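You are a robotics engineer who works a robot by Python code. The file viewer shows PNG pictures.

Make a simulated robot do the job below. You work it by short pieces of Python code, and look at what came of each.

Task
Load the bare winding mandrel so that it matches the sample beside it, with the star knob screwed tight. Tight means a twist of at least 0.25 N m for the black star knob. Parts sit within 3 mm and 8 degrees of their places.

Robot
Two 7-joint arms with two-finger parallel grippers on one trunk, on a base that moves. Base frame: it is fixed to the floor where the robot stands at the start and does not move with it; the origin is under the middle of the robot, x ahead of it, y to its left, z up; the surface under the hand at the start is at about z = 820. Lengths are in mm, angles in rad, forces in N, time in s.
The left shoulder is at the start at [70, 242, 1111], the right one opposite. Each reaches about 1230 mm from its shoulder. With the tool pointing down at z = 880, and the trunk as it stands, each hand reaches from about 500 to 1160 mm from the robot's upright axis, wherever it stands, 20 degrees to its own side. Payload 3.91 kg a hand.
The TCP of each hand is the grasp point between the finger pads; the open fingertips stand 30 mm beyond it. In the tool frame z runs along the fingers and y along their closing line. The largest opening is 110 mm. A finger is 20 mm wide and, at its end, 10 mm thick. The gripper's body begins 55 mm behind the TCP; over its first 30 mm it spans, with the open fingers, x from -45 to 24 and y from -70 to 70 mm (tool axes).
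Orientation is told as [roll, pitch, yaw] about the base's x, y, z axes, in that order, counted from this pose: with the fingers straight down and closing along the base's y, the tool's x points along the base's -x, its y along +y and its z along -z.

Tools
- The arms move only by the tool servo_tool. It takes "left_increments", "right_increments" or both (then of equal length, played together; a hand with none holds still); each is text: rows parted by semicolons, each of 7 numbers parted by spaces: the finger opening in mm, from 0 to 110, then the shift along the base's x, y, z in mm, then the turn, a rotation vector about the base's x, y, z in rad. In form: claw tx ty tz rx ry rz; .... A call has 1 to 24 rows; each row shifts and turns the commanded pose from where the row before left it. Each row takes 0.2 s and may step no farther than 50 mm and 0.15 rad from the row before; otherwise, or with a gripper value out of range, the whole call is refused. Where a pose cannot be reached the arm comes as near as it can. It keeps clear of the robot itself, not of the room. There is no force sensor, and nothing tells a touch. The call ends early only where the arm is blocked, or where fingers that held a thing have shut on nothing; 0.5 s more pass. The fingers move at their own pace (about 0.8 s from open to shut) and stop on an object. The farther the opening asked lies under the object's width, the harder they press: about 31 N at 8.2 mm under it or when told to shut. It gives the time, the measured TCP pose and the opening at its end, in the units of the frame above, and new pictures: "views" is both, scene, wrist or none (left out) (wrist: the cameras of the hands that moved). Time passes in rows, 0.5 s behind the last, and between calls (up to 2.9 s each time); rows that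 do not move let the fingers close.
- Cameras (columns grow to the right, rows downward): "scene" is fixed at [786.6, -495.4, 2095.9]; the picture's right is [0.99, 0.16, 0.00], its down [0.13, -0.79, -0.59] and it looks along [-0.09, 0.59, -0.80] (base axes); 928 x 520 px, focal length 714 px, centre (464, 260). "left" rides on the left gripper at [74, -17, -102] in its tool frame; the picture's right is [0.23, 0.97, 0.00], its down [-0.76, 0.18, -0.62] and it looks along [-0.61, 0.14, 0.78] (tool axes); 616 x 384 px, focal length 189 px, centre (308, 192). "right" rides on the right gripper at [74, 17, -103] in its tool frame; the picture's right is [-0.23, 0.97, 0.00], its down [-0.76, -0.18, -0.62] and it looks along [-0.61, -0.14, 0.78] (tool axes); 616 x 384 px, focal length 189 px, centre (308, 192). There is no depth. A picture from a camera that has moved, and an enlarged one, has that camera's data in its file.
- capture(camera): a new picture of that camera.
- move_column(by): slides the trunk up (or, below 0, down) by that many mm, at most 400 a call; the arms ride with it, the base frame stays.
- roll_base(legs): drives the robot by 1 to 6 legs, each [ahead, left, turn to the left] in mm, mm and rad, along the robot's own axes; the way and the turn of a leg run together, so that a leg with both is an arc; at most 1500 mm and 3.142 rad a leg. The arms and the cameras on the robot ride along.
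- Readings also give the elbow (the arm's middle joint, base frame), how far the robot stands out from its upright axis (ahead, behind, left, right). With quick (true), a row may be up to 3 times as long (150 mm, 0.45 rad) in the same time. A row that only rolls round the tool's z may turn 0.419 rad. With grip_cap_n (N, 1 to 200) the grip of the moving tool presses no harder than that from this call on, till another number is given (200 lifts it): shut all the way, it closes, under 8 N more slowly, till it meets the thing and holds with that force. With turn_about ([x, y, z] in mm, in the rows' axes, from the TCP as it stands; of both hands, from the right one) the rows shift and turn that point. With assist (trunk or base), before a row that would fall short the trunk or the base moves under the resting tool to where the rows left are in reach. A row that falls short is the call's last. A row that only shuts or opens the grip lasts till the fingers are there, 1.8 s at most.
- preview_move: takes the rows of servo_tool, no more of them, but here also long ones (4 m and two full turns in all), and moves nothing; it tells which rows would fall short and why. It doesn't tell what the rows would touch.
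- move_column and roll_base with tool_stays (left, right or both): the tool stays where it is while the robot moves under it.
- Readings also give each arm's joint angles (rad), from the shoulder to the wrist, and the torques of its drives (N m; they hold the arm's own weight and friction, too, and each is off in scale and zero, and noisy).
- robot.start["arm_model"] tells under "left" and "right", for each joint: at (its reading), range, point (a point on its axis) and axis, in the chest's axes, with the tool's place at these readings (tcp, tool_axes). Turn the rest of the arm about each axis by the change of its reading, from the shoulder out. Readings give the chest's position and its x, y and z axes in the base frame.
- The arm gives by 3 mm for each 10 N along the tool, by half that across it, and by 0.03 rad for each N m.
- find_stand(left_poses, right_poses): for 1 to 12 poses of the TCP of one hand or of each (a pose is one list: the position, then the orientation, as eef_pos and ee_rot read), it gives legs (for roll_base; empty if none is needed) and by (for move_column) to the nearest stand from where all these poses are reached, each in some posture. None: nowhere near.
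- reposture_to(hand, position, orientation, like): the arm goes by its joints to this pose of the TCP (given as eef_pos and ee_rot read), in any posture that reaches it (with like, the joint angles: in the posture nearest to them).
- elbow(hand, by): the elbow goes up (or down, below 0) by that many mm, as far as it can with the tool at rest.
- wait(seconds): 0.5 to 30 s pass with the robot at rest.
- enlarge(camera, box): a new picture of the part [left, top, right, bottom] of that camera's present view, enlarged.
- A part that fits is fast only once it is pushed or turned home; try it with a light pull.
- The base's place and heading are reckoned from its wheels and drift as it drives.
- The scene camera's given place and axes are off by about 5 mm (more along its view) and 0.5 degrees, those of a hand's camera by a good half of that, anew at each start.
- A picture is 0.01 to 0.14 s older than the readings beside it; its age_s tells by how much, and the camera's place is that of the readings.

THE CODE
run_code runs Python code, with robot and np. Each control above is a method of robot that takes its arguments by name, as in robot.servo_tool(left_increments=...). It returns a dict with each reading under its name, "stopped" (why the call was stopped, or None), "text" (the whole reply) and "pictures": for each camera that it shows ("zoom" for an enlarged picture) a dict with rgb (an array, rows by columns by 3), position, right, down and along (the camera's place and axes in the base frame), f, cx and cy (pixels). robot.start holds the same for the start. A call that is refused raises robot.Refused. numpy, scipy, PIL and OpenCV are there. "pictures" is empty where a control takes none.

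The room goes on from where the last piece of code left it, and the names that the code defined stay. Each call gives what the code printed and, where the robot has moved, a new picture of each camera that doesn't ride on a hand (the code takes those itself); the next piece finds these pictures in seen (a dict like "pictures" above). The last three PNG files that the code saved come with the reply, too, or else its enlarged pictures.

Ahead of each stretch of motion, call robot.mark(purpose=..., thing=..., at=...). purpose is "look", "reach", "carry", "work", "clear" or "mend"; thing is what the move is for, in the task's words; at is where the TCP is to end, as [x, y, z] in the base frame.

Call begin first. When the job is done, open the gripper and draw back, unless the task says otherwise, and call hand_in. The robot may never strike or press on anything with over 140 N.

Request:
begin()

```text
The code runs in /workdir/runs/start0.
clock: 0.0
left_eef_pos: [483.1, 576.6, 1249.9]
left_ee_rot: [0.0, 0.002, 0.0]
left_finger_gap: 110.2
left_joint angles: [0.408, 2.016, -0.017, 2.016, 2.124, -1.742, 0.396]
left_joint torques: [11.37, 36.47, 13.79, -8.47, -0.14, -0.23, 0.2]
left_elbow: [11.8, 732.8, 1341.8]
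right_eef_pos: [640.3, 43.0, 1214.8]
right_ee_rot: [-0.001, 0.0, 0.0]
right_finger_gap: 110.1
right_joint angles: [1.689, 0.372, -1.121, 1.829, -1.323, 2.011, -1.606]
right_joint torques: [57.51, -2.14, 17.68, -4.98, -0.09, -0.01, -0.42]
right_elbow: [579.1, -407.6, 1190.1]
trunk travel left (down, up): [-556.0, 384.0]
robot x, y, heading: [-0.4, -1.6, -0.006]
stands out: [701.0, 270.0, 831.0, 490.0]
chest position: [8.1, 4.4, 1111.4]
chest axes: [[1.0, 0.0, -0.0071], [0.0, 1.0, -0.0037], [0.0071, 0.0037, 1.0]]
at 0 s; pictures: scene
```

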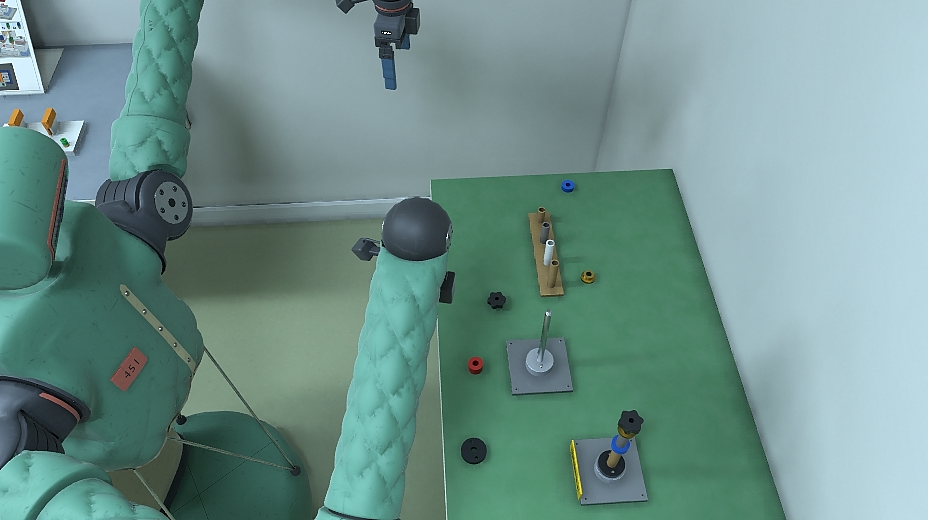

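```python
print(robot.start.keys())
print(robot.start['text'])
print(robot.start['arm_model'])
from PIL import Image
def save(p,name,scale=1):
    im=Image.fromarray(np.asarray(p['rgb']).astype(np.uint8))
    if scale!=1: im=im.resize((int(im.width*scale),int(im.height*scale)),Image.LANCZOS)
    im.save(name)
Z={}
for n,b in dict(sample=[550,395,690,515],mandrel=[450,280,610,400],rack=[495,170,635,305]).items():
    r=robot.enlarge(camera='scene',box=b); Z[n]=r['pictures']['zoom']; print(r['text']); print({k:v for k,v in Z[n].items() if k!='rgb'},Z[n]['rgb'].shape)
    save(Z[n],n+'.png')
```

```text
dict_keys(['stopped', 'text', 'clock', 'left_eef_pos', 'left_ee_rot', 'left_finger_gap', 'left_joint angles', 'left_joint torques', 'left_elbow', 'right_eef_pos', 'right_ee_rot', 'right_finger_gap', 'right_joint angles', 'right_joint torques', 'right_elbow', 'trunk travel left (down, up)', 'robot x, y, heading', 'stands out', 'chest position', 'chest axes', 'pictures', 'arm_model'])
clock: 0.0
left_eef_pos: [483.1, 576.6, 1249.9]
left_ee_rot: [0.0, 0.002, 0.0]
left_finger_gap: 110.2
left_joint angles: [0.408, 2.016, -0.017, 2.016, 2.124, -1.742, 0.396]
left_joint torques: [11.37, 36.47, 13.79, -8.47, -0.14, -0.23, 0.2]
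left_elbow: [11.8, 732.8, 1341.8]
right_eef_pos: [640.3, 43.0, 1214.8]
right_ee_rot: [-0.001, 0.0, 0.0]
right_finger_gap: 110.1
right_joint angles: [1.689, 0.372, -1.121, 1.829, -1.323, 2.011, -1.606]
right_joint torques: [57.51, -2.14, 17.68, -4.98, -0.09, -0.01, -0.42]
right_elbow: [579.1, -407.6, 1190.1]
trunk travel left (down, up): [-556.0, 384.0]
robot x, y, heading: [-0.4, -1.6, -0.006]
stands out: [701.0, 270.0, 831.0, 490.0]
chest position: [8.1, 4.4, 1111.4]
chest axes: [[1.0, 0.0, -0.0071], [0.0, 1.0, -0.0037], [0.0071, 0.0037, 1.0]]
{'left': {'at': [0.40771, 2.01655, -0.0178, 2.01586, 2.12372, -1.74131, 0.39654], 'range': [[-1.15192, 2.96706], [-0.40143, 2.56563], [-2.56563, 2.56563], [0.03491, 2.51327], [-2.86234, 2.86234], [-2.00713, 2.00713], [-3.00197, 3.00197]], 'point': [[62.1, 151.8, 1.7], [62.1, 238.4, 2.1], [33.9, 384.6, 66.6], [2.3, 725.8, 231.6], [156.0, 695.0, 279.8], [463.8, 565.3, 340.6], [464.5, 565.7, 285.6]], 'axis': [[0.0, -1.0, -0.0037], [0.9152, -0.0015, 0.403], [0.1738, -0.9008, -0.3979], [0.3473, 0.4341, -0.8312], [-0.9066, 0.3821, -0.1792], [-0.3865, -0.9222, -0.0113], [-0.0132, -0.0067, 0.9999]], 'slides': [False, False, False, False, False, False, False], 'tcp': [466.3, 566.6, 150.7], 'tool_axes': [[-0.9999, 0.0004, -0.0132], [0.0003, 1.0, 0.0067], [0.0132, 0.0067, -0.9999]]}, 'right': {'at': [1.68948, 0.3721, -1.11963, 1.82876, -1.32383, 2.01027, -1.60483], 'range': [[-1.15192, 2.96706], [-0.40143, 2.56563], [-2.56563, 2.56563], [0.03491, 2.51327], [-2.86234, 2.86234], [-2.00713, 2.00713], [-3.00197, 3.00197]], 'point': [[62.1, -160.0, 0.6], [62.1, -246.6, 0.3], [212.1, -305.6, 19.0], [572.0, -412.4, 80.4], [611.7, -273.5, 158.0], [620.2, 32.7, 304.4], [621.0, 33.0, 249.4]], 'axis': [[0.0, -1.0, -0.0037], [0.1254, 0.0037, -0.9921], [0.9242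, -0.364, 0.1155], [-0.2701, -0.4093, 0.8715], [0.0252, 0.9018, 0.4314], [-0.9993, 0.0342, -0.0131], [0.0134, 0.0061, -0.9999]], 'slides': [False, False, False, False, False, False, False], 'tcp': [622.8, 33.8, 114.5], 'tool_axes': [[-0.9999, 0.0001, -0.0134], [0.0, 1.0, 0.0061], [0.0134, 0.0061, -0.9999]]}}
4.33 times; it has an f, cx and cy of its own
{'position': array([ 786.6, -495.4, 2095.9]), 'right': array([0.9873, 0.1588, 0.    ]), 'down': array([ 0.1278, -0.7941, -0.5942]), 'along': array([-0.0944,  0.5866, -0.8043]), 'f': 3095.5, 'cx': -212.0, 'cy': -585.0, 'age_s': 0.029} (520, 928, 3)
4.33 times; it has an f, cx and cy of its own
{'position': array([ 786.6, -495.4, 2095.9]), 'right': array([0.9873, 0.1588, 0.    ]), 'down': array([ 0.1278, -0.7941, -0.5942]), 'along': array([-0.0944,  0.5866, -0.8043]), 'f': 3095.5, 'cx': 178.0, 'cy': -86.7, 'age_s': 0.029} (520, 928, 3)
3.85 times; it has an f, cx and cy of its own
{'position': array([ 786.6, -495.4, 2095.9]), 'right': array([0.9873, 0.1588, 0.    ]), 'down': array([ 0.1278, -0.7941, -0.5942]), 'along': array([-0.0944,  0.5866, -0.8043]), 'f': 2751.5, 'cx': 75.0, 'cy': 346.7, 'age_s': 0.029} (520, 928, 3)
at 0 s; pictures: sample.png, mandrel.png, rack.png
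```

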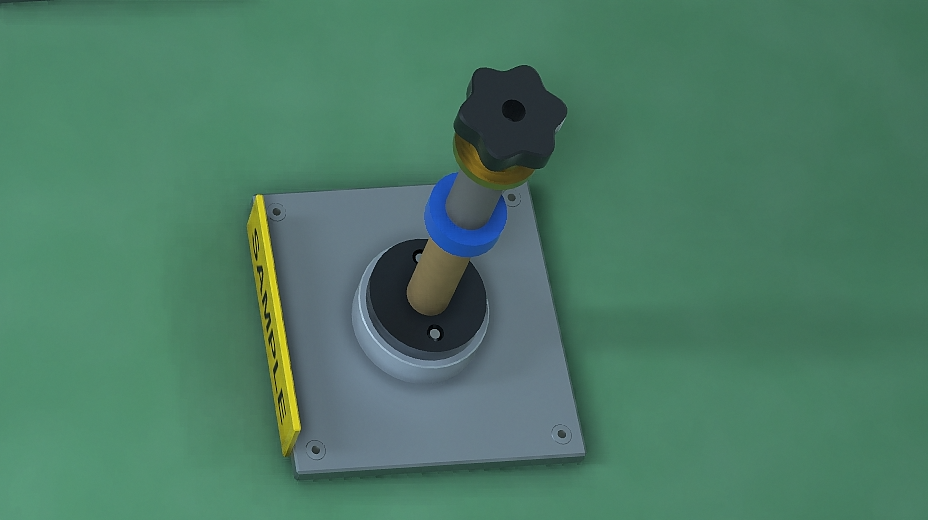

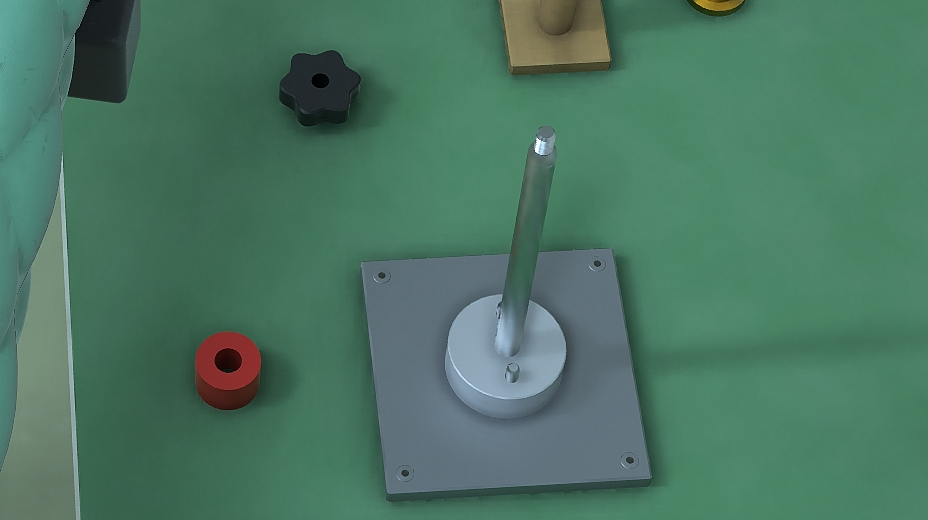

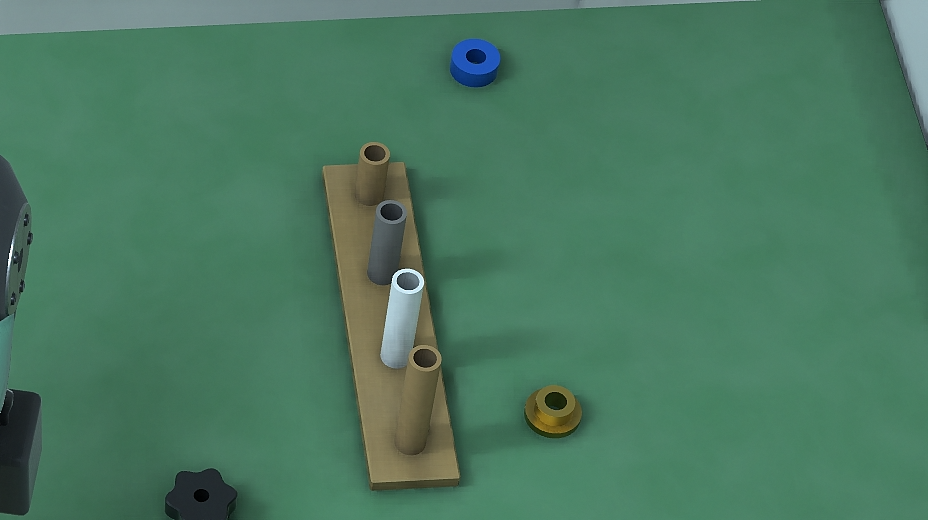

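```python
for n,b in dict(sample2=[575,402,665,489],disc=[425,410,520,497],far=[500,160,600,247]).items():
    r=robot.enlarge(camera='scene',box=b); Z[n]=r['pictures']['zoom']; print(r['text']); print({k:v for k,v in Z[n].items() if k!='rgb'},Z[n]['rgb'].shape)
    save(Z[n],n+'.png',1.5)
```

```text
5.98 times; it has an f, cx and cy of its own
{'position': array([ 786.6, -495.4, 2095.9]), 'right': array([0.9873, 0.1588, 0.    ]), 'down': array([ 0.1278, -0.7941, -0.5942]), 'along': array([-0.0944,  0.5866, -0.8043]), 'f': 4269.6, 'cx': -468.4, 'cy': -848.7, 'age_s': 0.029} (520, 928, 3)
5.98 times; it has an f, cx and cy of its own
{'position': array([ 786.6, -495.4, 2095.9]), 'right': array([0.9873, 0.1588, 0.    ]), 'down': array([ 0.1278, -0.7941, -0.5942]), 'along': array([-0.0944,  0.5866, -0.8043]), 'f': 4269.6, 'cx': 413.2, 'cy': -896.6, 'age_s': 0.029} (520, 928, 3)
5.98 times; it has an f, cx and cy of its own
{'position': array([ 786.6, -495.4, 2095.9]), 'right': array([0.9873, 0.1588, 0.    ]), 'down': array([ 0.1278, -0.7941, -0.5942]), 'along': array([-0.0944,  0.5866, -0.8043]), 'f': 4269.6, 'cx': -50.0, 'cy': 597.7, 'age_s': 0.029} (520, 928, 3)
at 0 s; pictures: sample2.png, disc.png, far.png
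```

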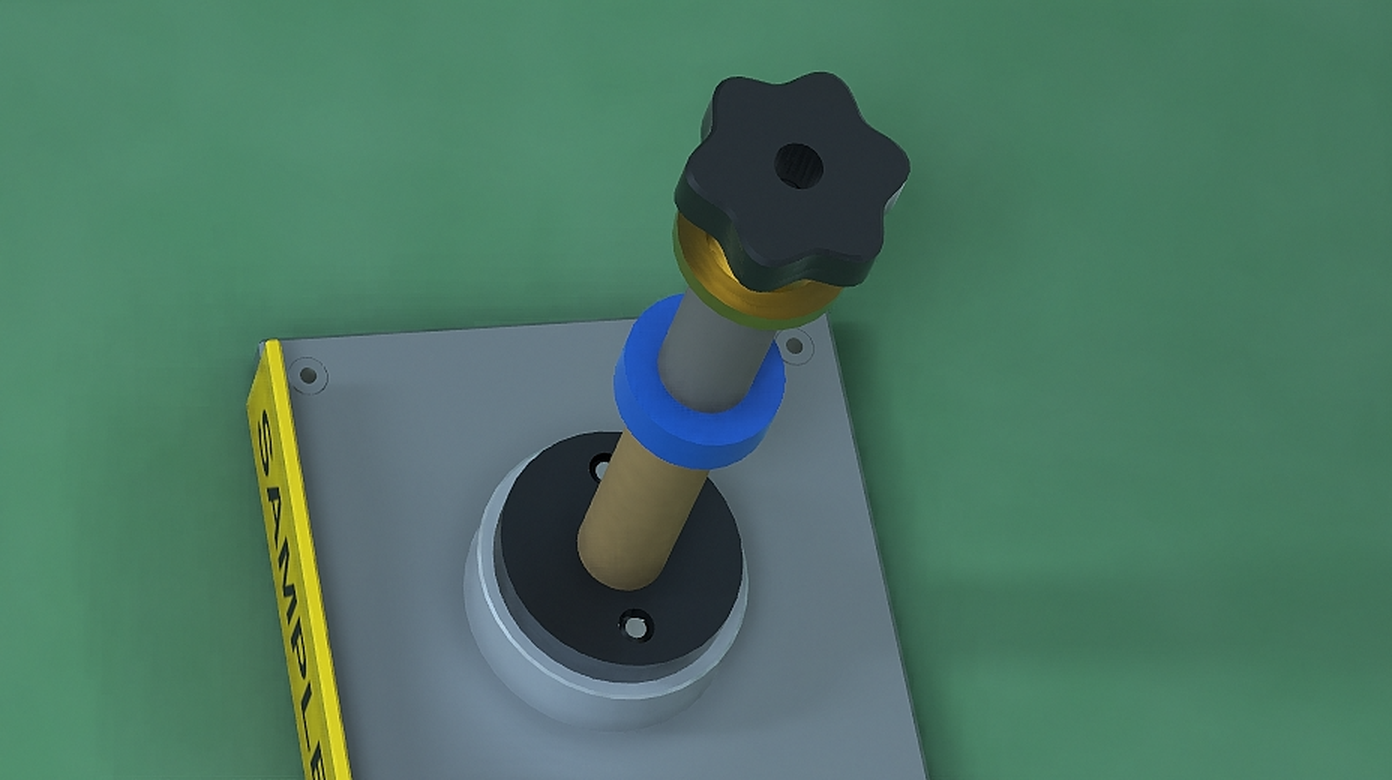

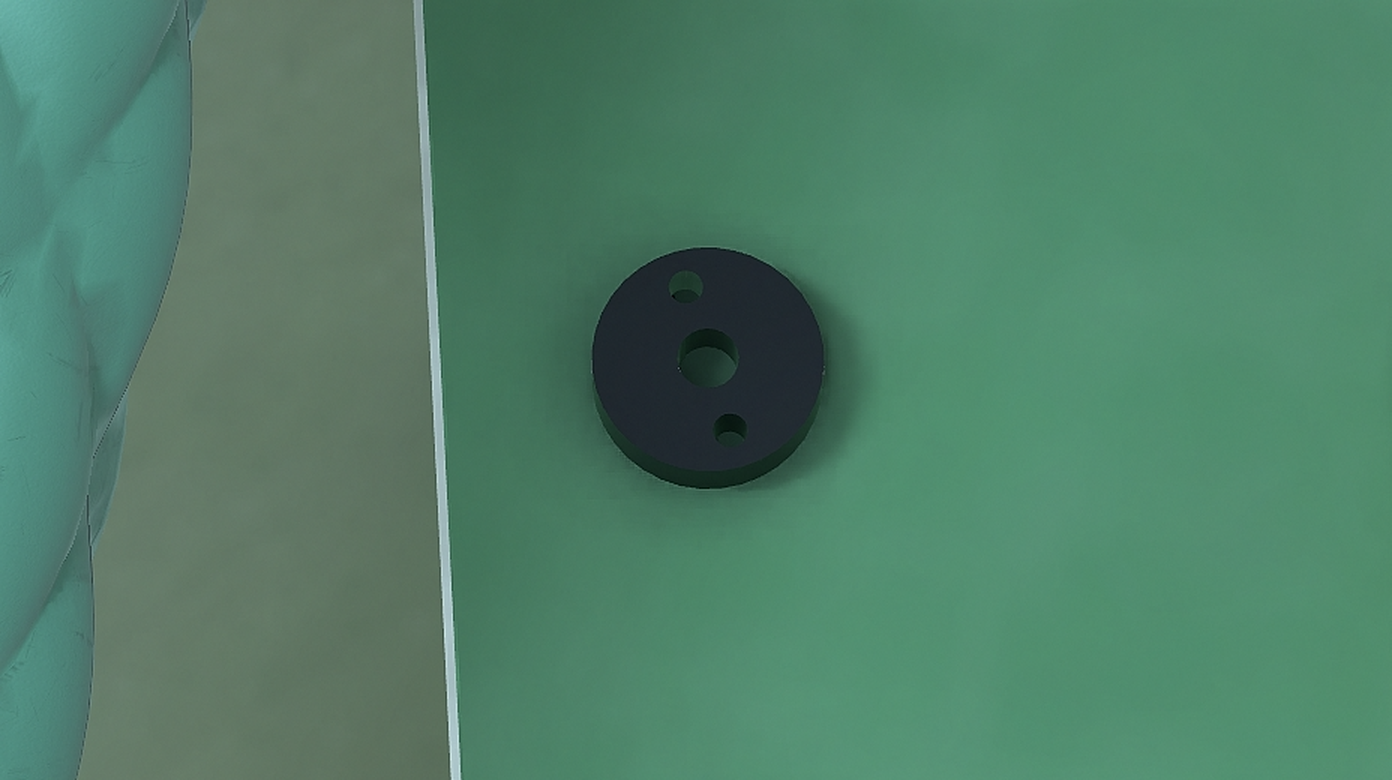

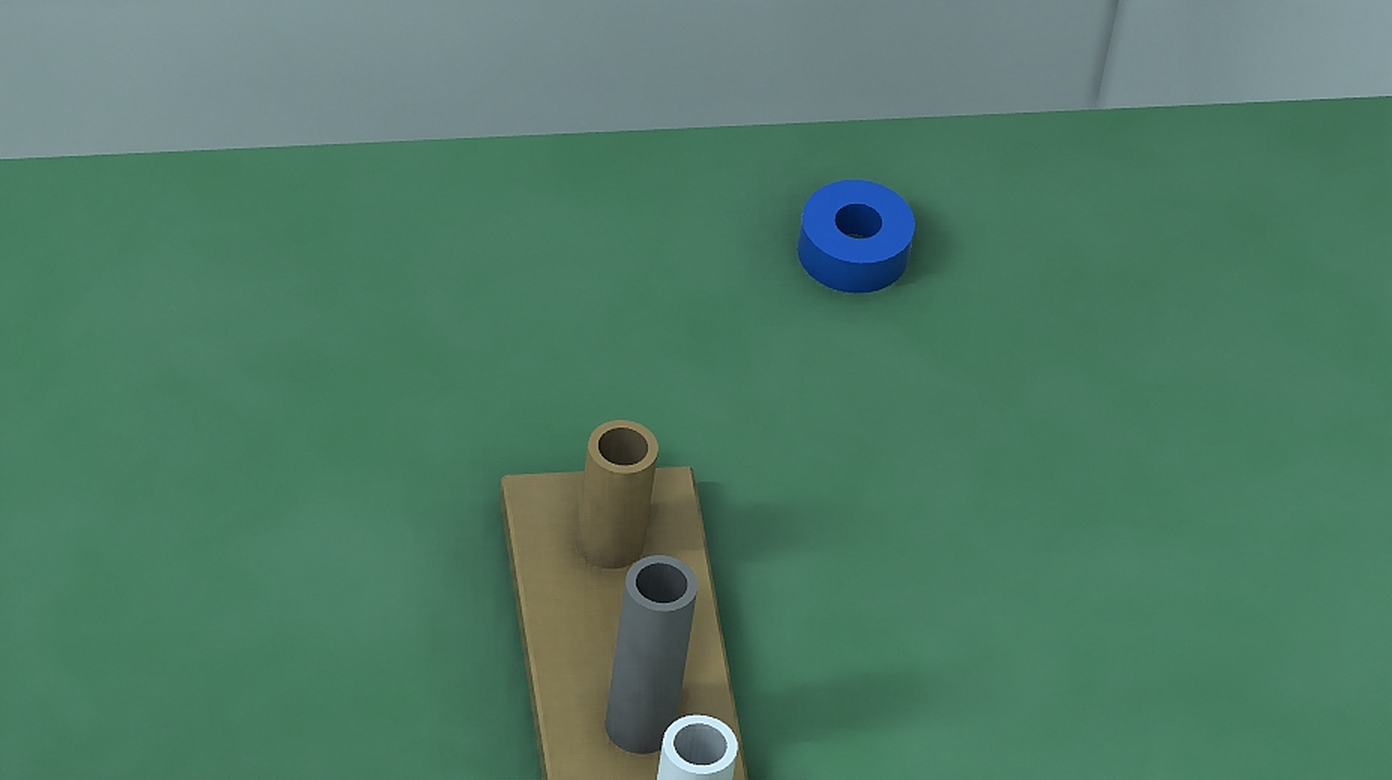

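```python
for c in ['left','right']:
    r=robot.capture(camera=c); Z[c+'0']=r['pictures'][c]; save(Z[c+'0'],c+'0.png',2); print({k:v for k,v in Z[c+'0'].items() if k!='rgb'})
Z['scene']=robot.start['pictures']['scene']; save(Z['scene'],'scene.png',2)
```

```text
{'position': array([ 411. ,  558.6, 1352.8]), 'right': array([-0.2269,  0.9739, -0.001 ]), 'down': array([0.7623, 0.1782, 0.6222]), 'along': array([ 0.6062,  0.1404, -0.7828]), 'f': 188.7, 'cx': 308.0, 'cy': 192.0, 'age_s': 0.028}
{'position': array([ 566.8,   60.7, 1317.4]), 'right': array([ 0.2255,  0.9742, -0.0011]), 'down': array([ 0.7627, -0.1759,  0.6224]), 'along': array([ 0.6063, -0.1412, -0.7827]), 'f': 188.7, 'cx': 308.0, 'cy': 192.0, 'age_s': 0.036}
at 0 s; pictures: left0.png, right0.png, scene.png
```

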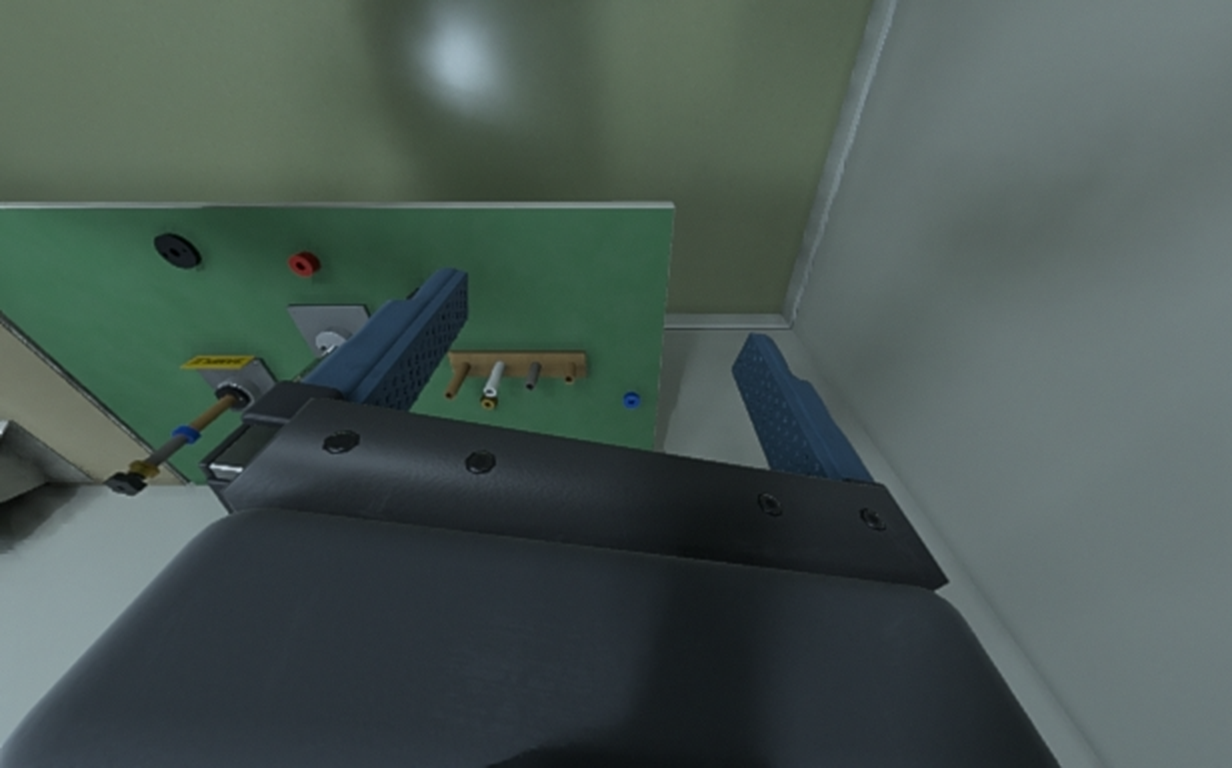

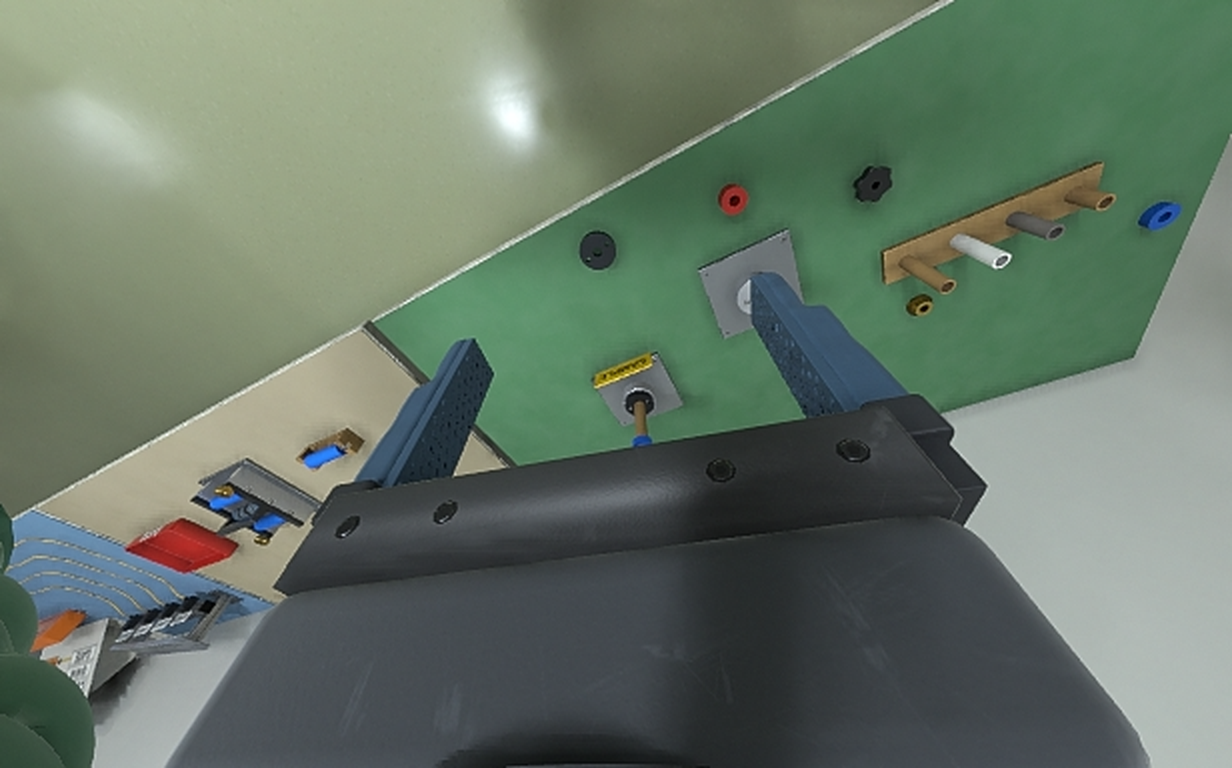

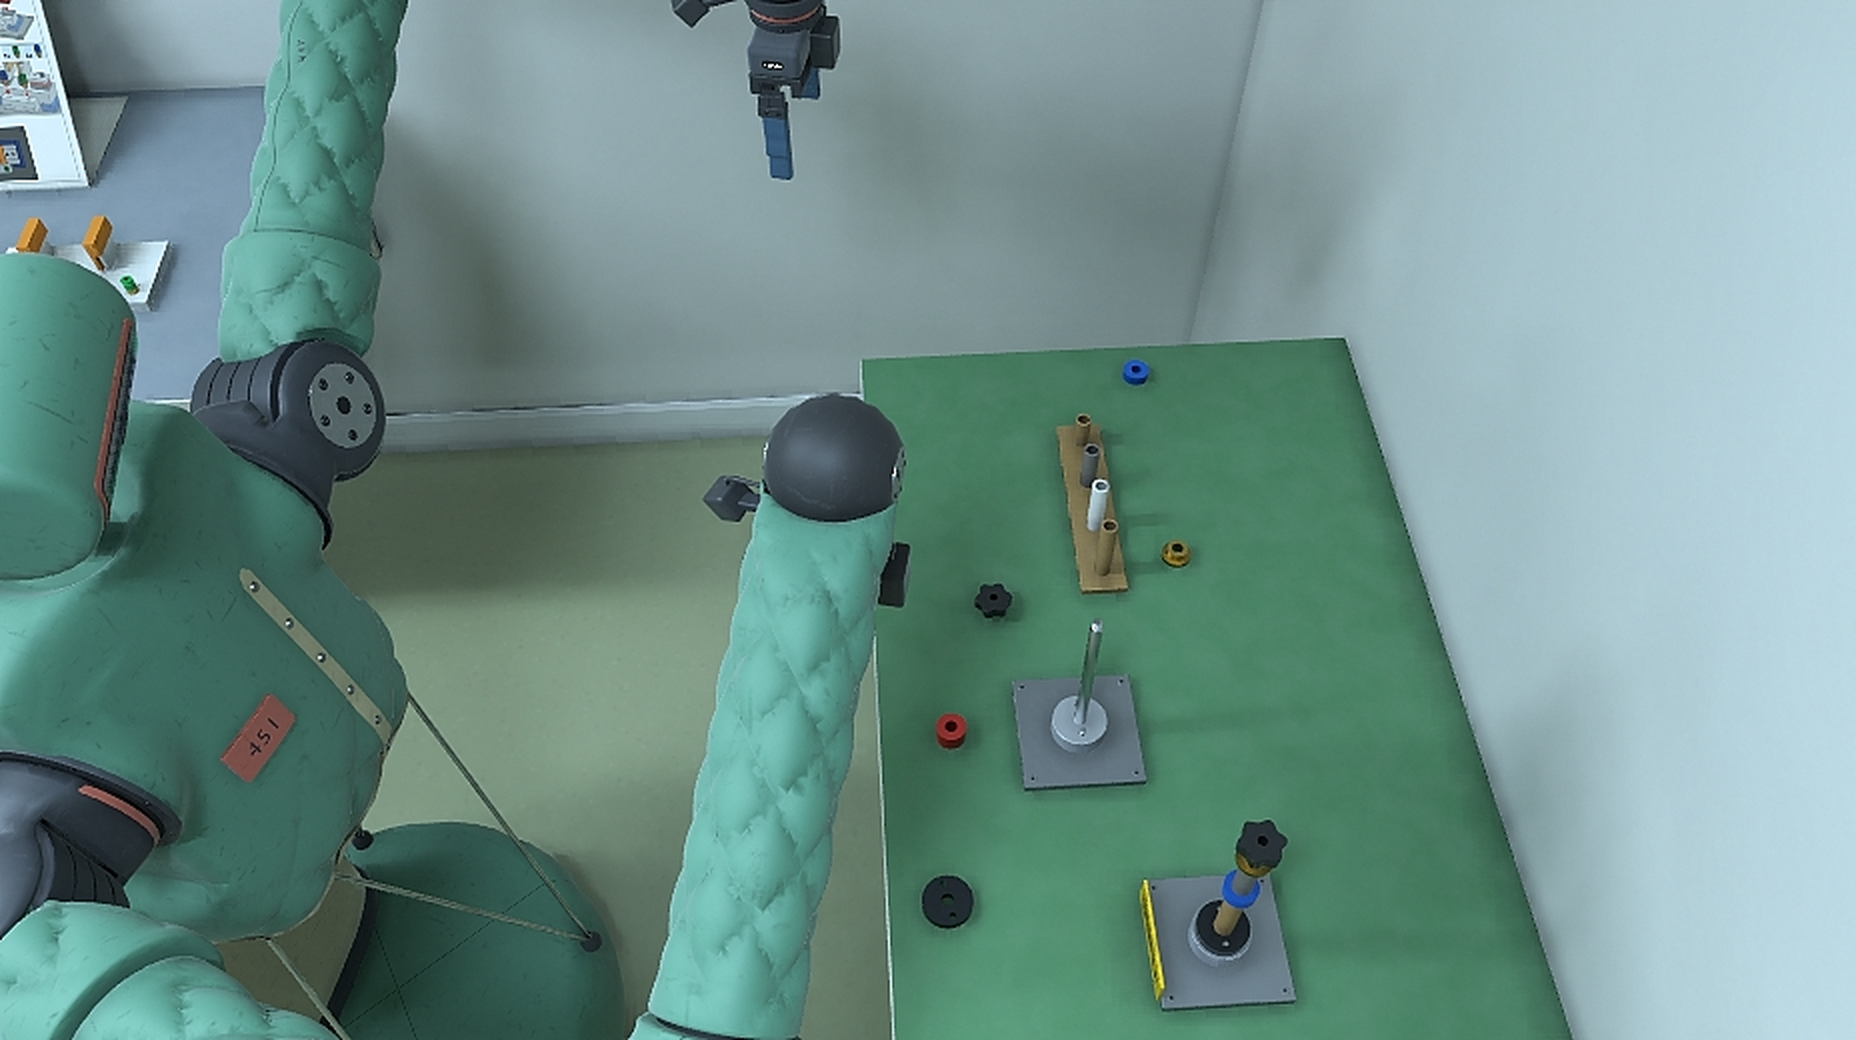

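```python
def zoom(cam,box,name,scale=1.5,sv=True):
    r=robot.enlarge(camera=cam,box=box); p=r['pictures']['zoom']; Z[name]=p
    if sv: save(p,name+'.png',scale)
    print(name,p['rgb'].shape,p['f'],p['cx'],p['cy']); return p
zoom('left',[45,172,147,252],'L_sample',2)
zoom('left',[215,160,325,224],'L_rack',2)
zoom('right',[430,70,600,170],'R_rack',2)
```

```text
L_sample (384, 616, 3) 905.6 1325.6 96.0
L_rack (384, 616, 3) 1056.5 520.8 192.0
R_rack (384, 616, 3) 683.6 -442.1 452.9
at 0 s; pictures: L_sample.png, L_rack.png, R_rack.png
```

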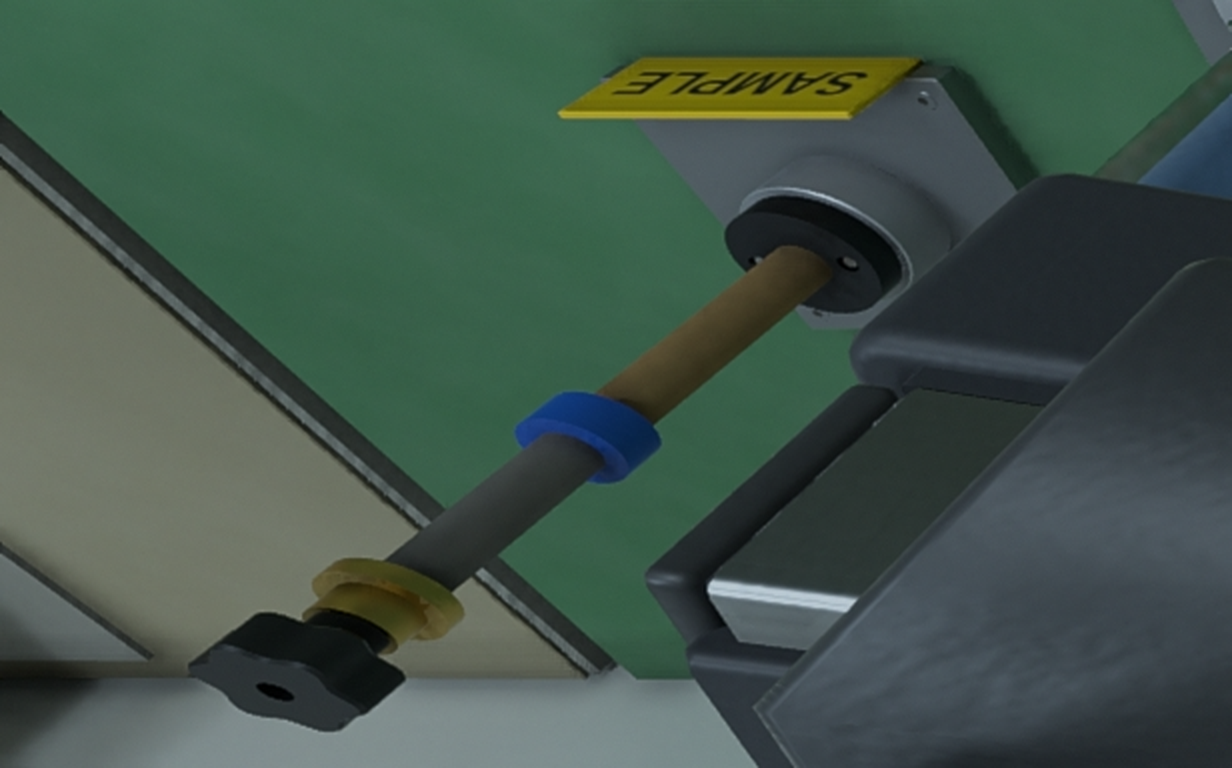

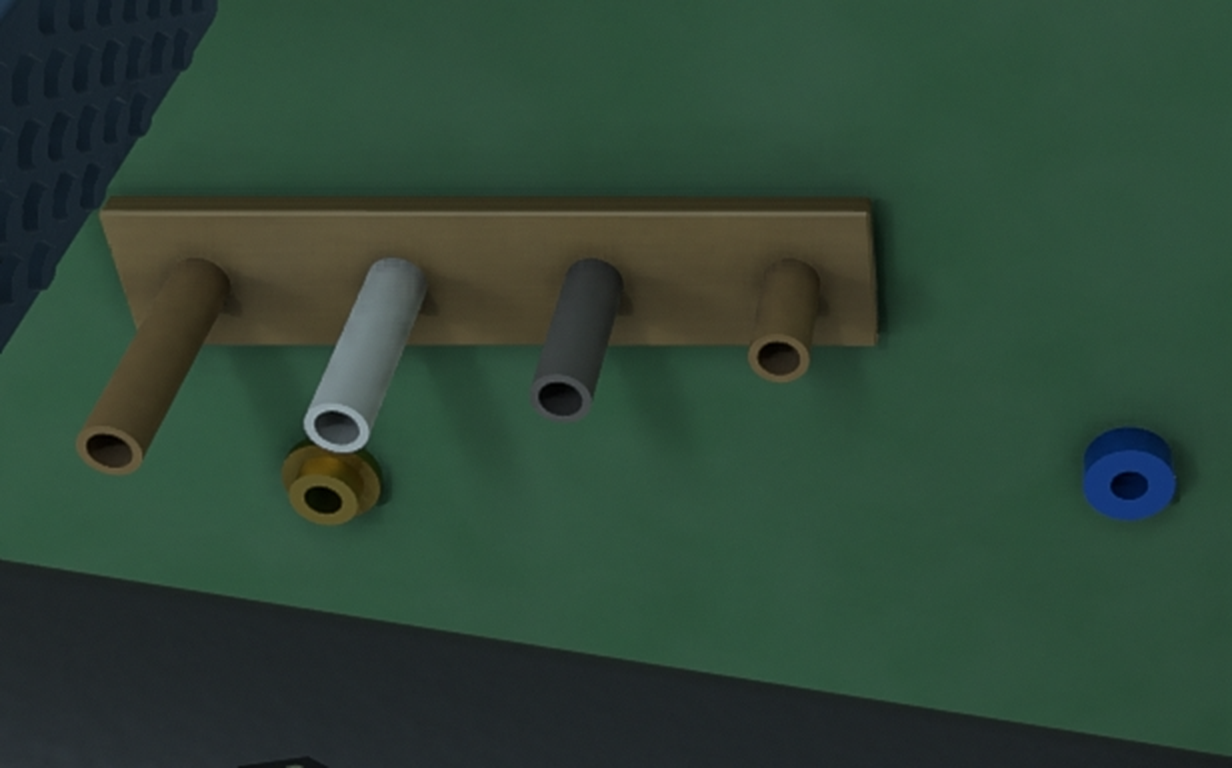

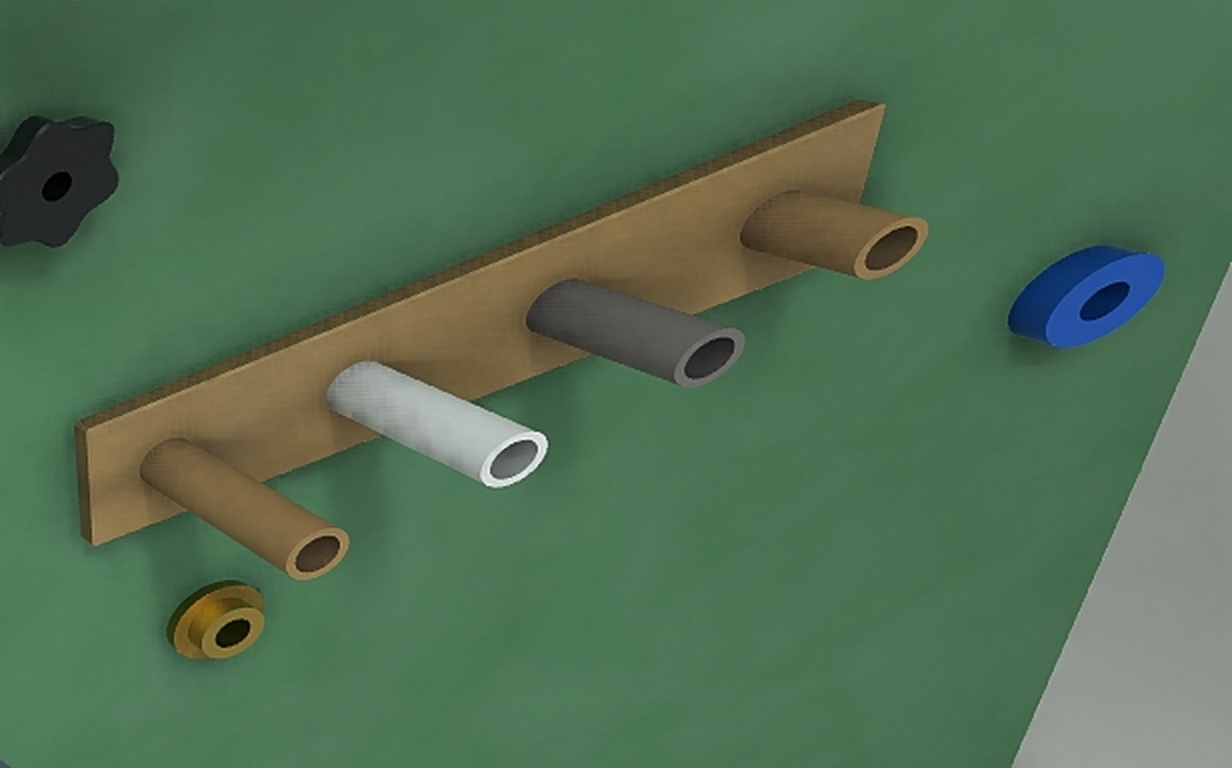

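```python
np.set_printoptions(precision=2,suppress=True,linewidth=160)
def ray(p,u,v,s=1):
    u=u/s; v=v/s
    d=np.array(p['along'])+np.array(p['right'])*(u-p['cx'])/p['f']+np.array(p['down'])*(v-p['cy'])/p['f']
    return np.array(p['position'],float),d/np.linalg.norm(d)
def proj(p,X,s=1):
    d=np.asarray(X,float)-p['position']; z=d@p['along']
    return np.stack([p['cx']+p['f']*(d@p['right'])/z,p['cy']+p['f']*(d@p['down'])/z],-1)*s
def onz(p,u,v,z,s=1):
    o,d=ray(p,u,v,s); return o+d*(z-o[2])/d[2]
def tri(rays):
    A=np.zeros((3,3));b=np.zeros(3)
    for o,d in rays:
        M=np.eye(3)-np.outer(d,d);A+=M;b+=M@o
    X=np.linalg.solve(A,b)
    return X,np.array([np.linalg.norm(np.cross(X-o,d)) for o,d in rays])
F={'brown':[('rack',425,357,1),('L_rack',110,450,2),('R_rack',318,553,2)],
'white':[('rack',408,280,1),('L_rack',337,428,2),('R_rack',514,459,2)],
'grey':[('rack',391,211,1),('L_rack',562,397,2),('R_rack',710,357,2)],
'short':[('rack',374.5,152.5,1),('L_rack',779,358,2),('R_rack',891,248,2)],
'blue':[('rack',475.5,56,1),('L_rack',1129,485,2),('R_rack',1105,300,2)],
'brass':[('rack',556,400.5,1),('L_rack',323,499,2),('R_rack',233,633,2)],
'knob':[('rack',201.5,495,1),('R_rack',57,186,2)],
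'sknob':[('sample2',799,165,1.5),('L_sample',274,690,2)],
'spin':[('sample2',603,470,1.5),('L_sample',849,263,2)],
'shole':[('sample2',308,375,1.5),('L_sample',923,99,2)],
}
for k,v in F.items():
    print(k,*tri([ray(Z[n],a,b,s) for n,a,b,s in v]))
zoom('right',[280,80,410,161],'R_mand',2)
zoom('right',[270,165,373,229],'R_sample',2)
zoom('left',[70,105,195,183],'L_mand',2)
```

```text
brown [833.4  393.33 907.82] [0.63 2.53 2.81]
white [819.94 451.71 897.79] [0.77 2.73 3.21]
grey [806.25 510.54 884.06] [0.85 2.66 3.28]
short [792.8  568.81 865.14] [0.96 3.04 3.79]
blue [847.03 689.45 828.47] [0.91 3.73 4.57]
brass [911.79 432.3  831.56] [0.26 2.89 2.89]
knob [722.88 331.26 837.97] [1.93 1.93]
sknob [ 974.05    6.05 1042.9 ] [1.59 1.59]
spin [970.17  22.22 858.74] [2.58 2.58]
shole [912.98  44.79 829.25] [1.93 1.93]
R_mand (384, 616, 3) 893.9 132.7 530.8
R_sample (384, 616, 3) 1128.3 227.3 162.1
L_mand (384, 616, 3) 928.8 1172.0 428.3
at 0 s; pictures: R_mand.png, R_sample.png, L_mand.png
```

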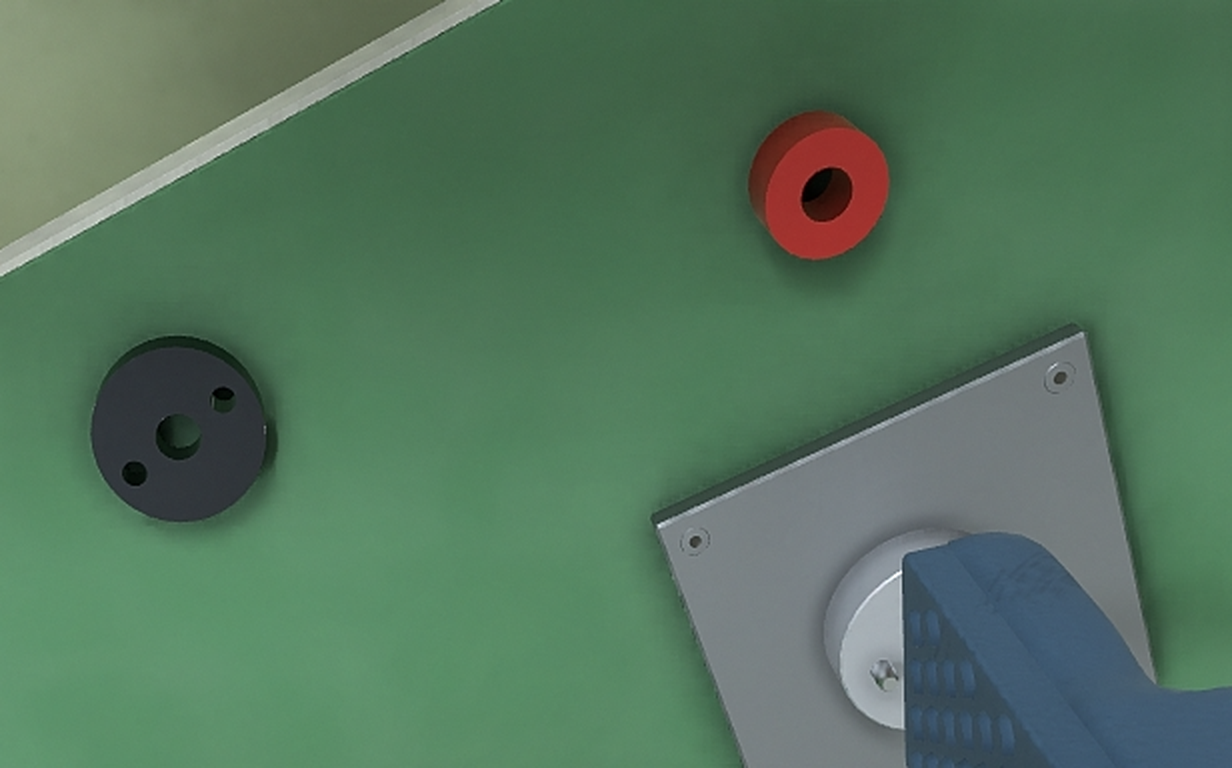

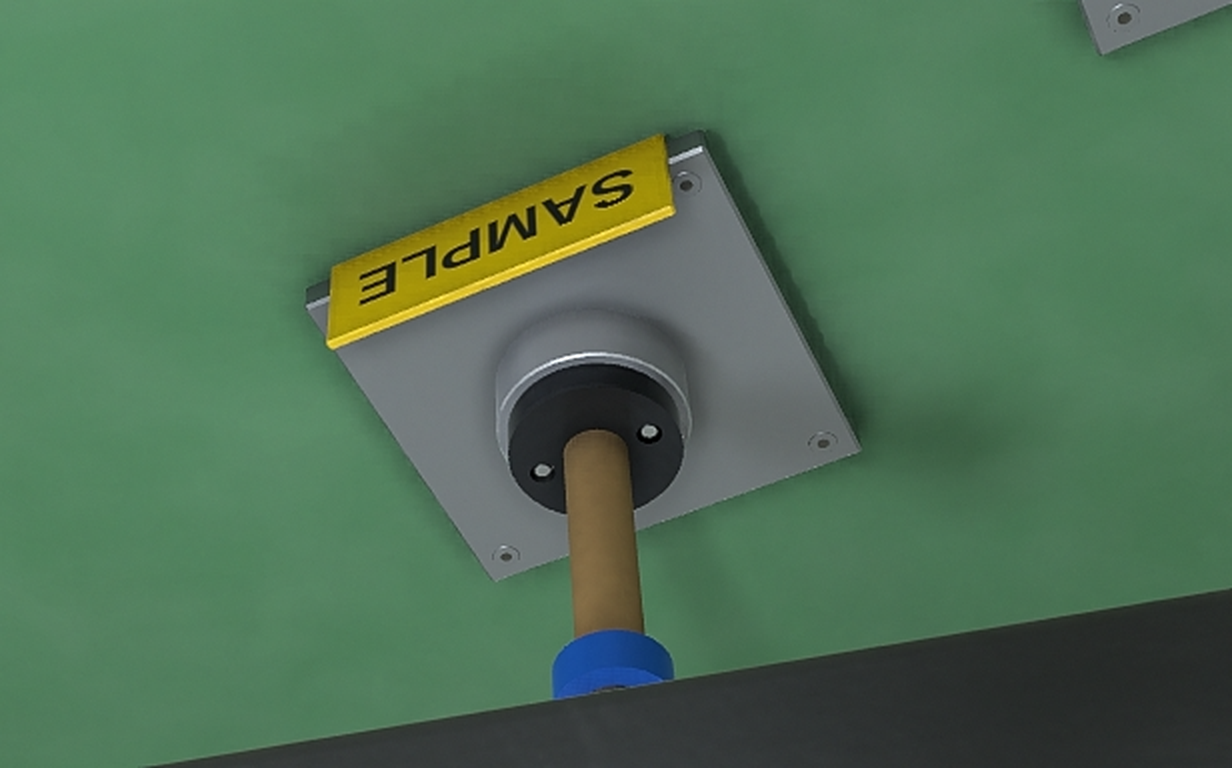

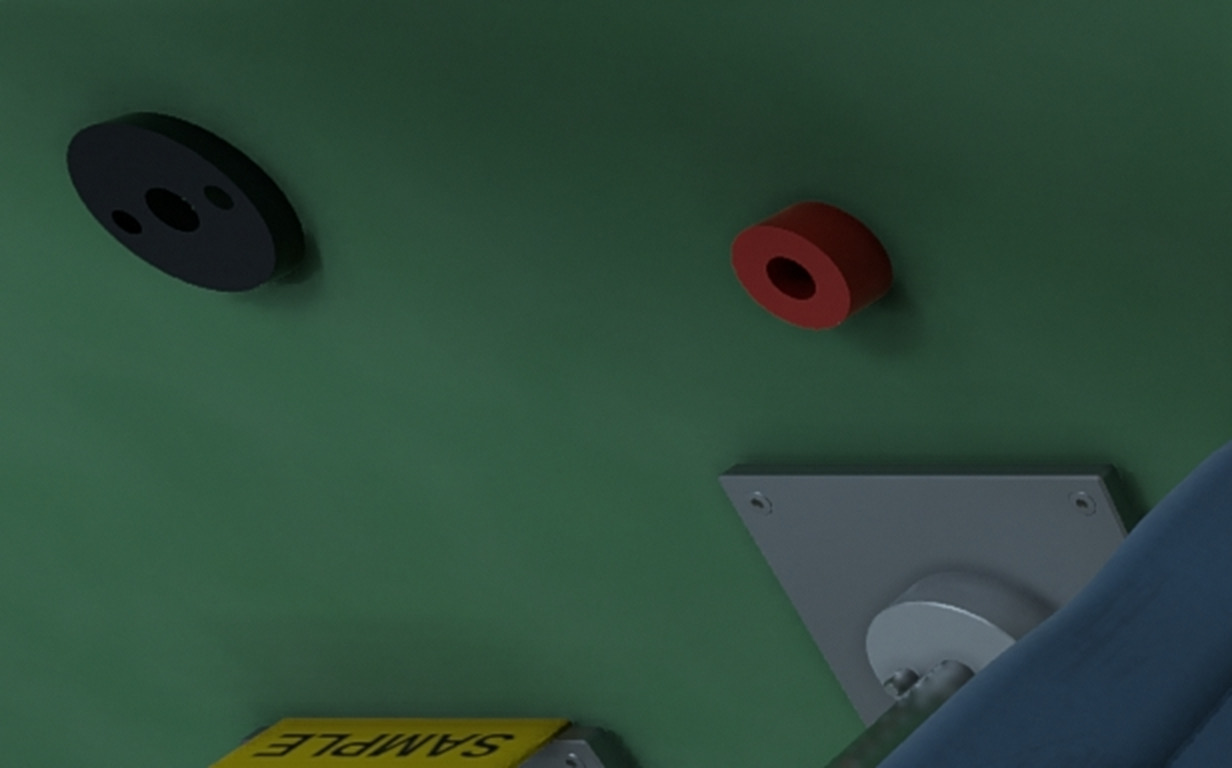

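```python
zoom('scene',[490,306,590,393],'mand2',2)
zoom('scene',[320,0,440,100],'Lgrip',2)
zoom('scene',[465,230,619,317],'mid',2)
```

```text
mand2 (520, 928, 3) 4269.6 9.7 -274.9
Lgrip (520, 928, 3) 3714.6 900.8 1352.0
mid (520, 928, 3) 4269.6 -2.2 179.3
at 0 s; pictures: mand2.png, Lgrip.png, mid.png
```

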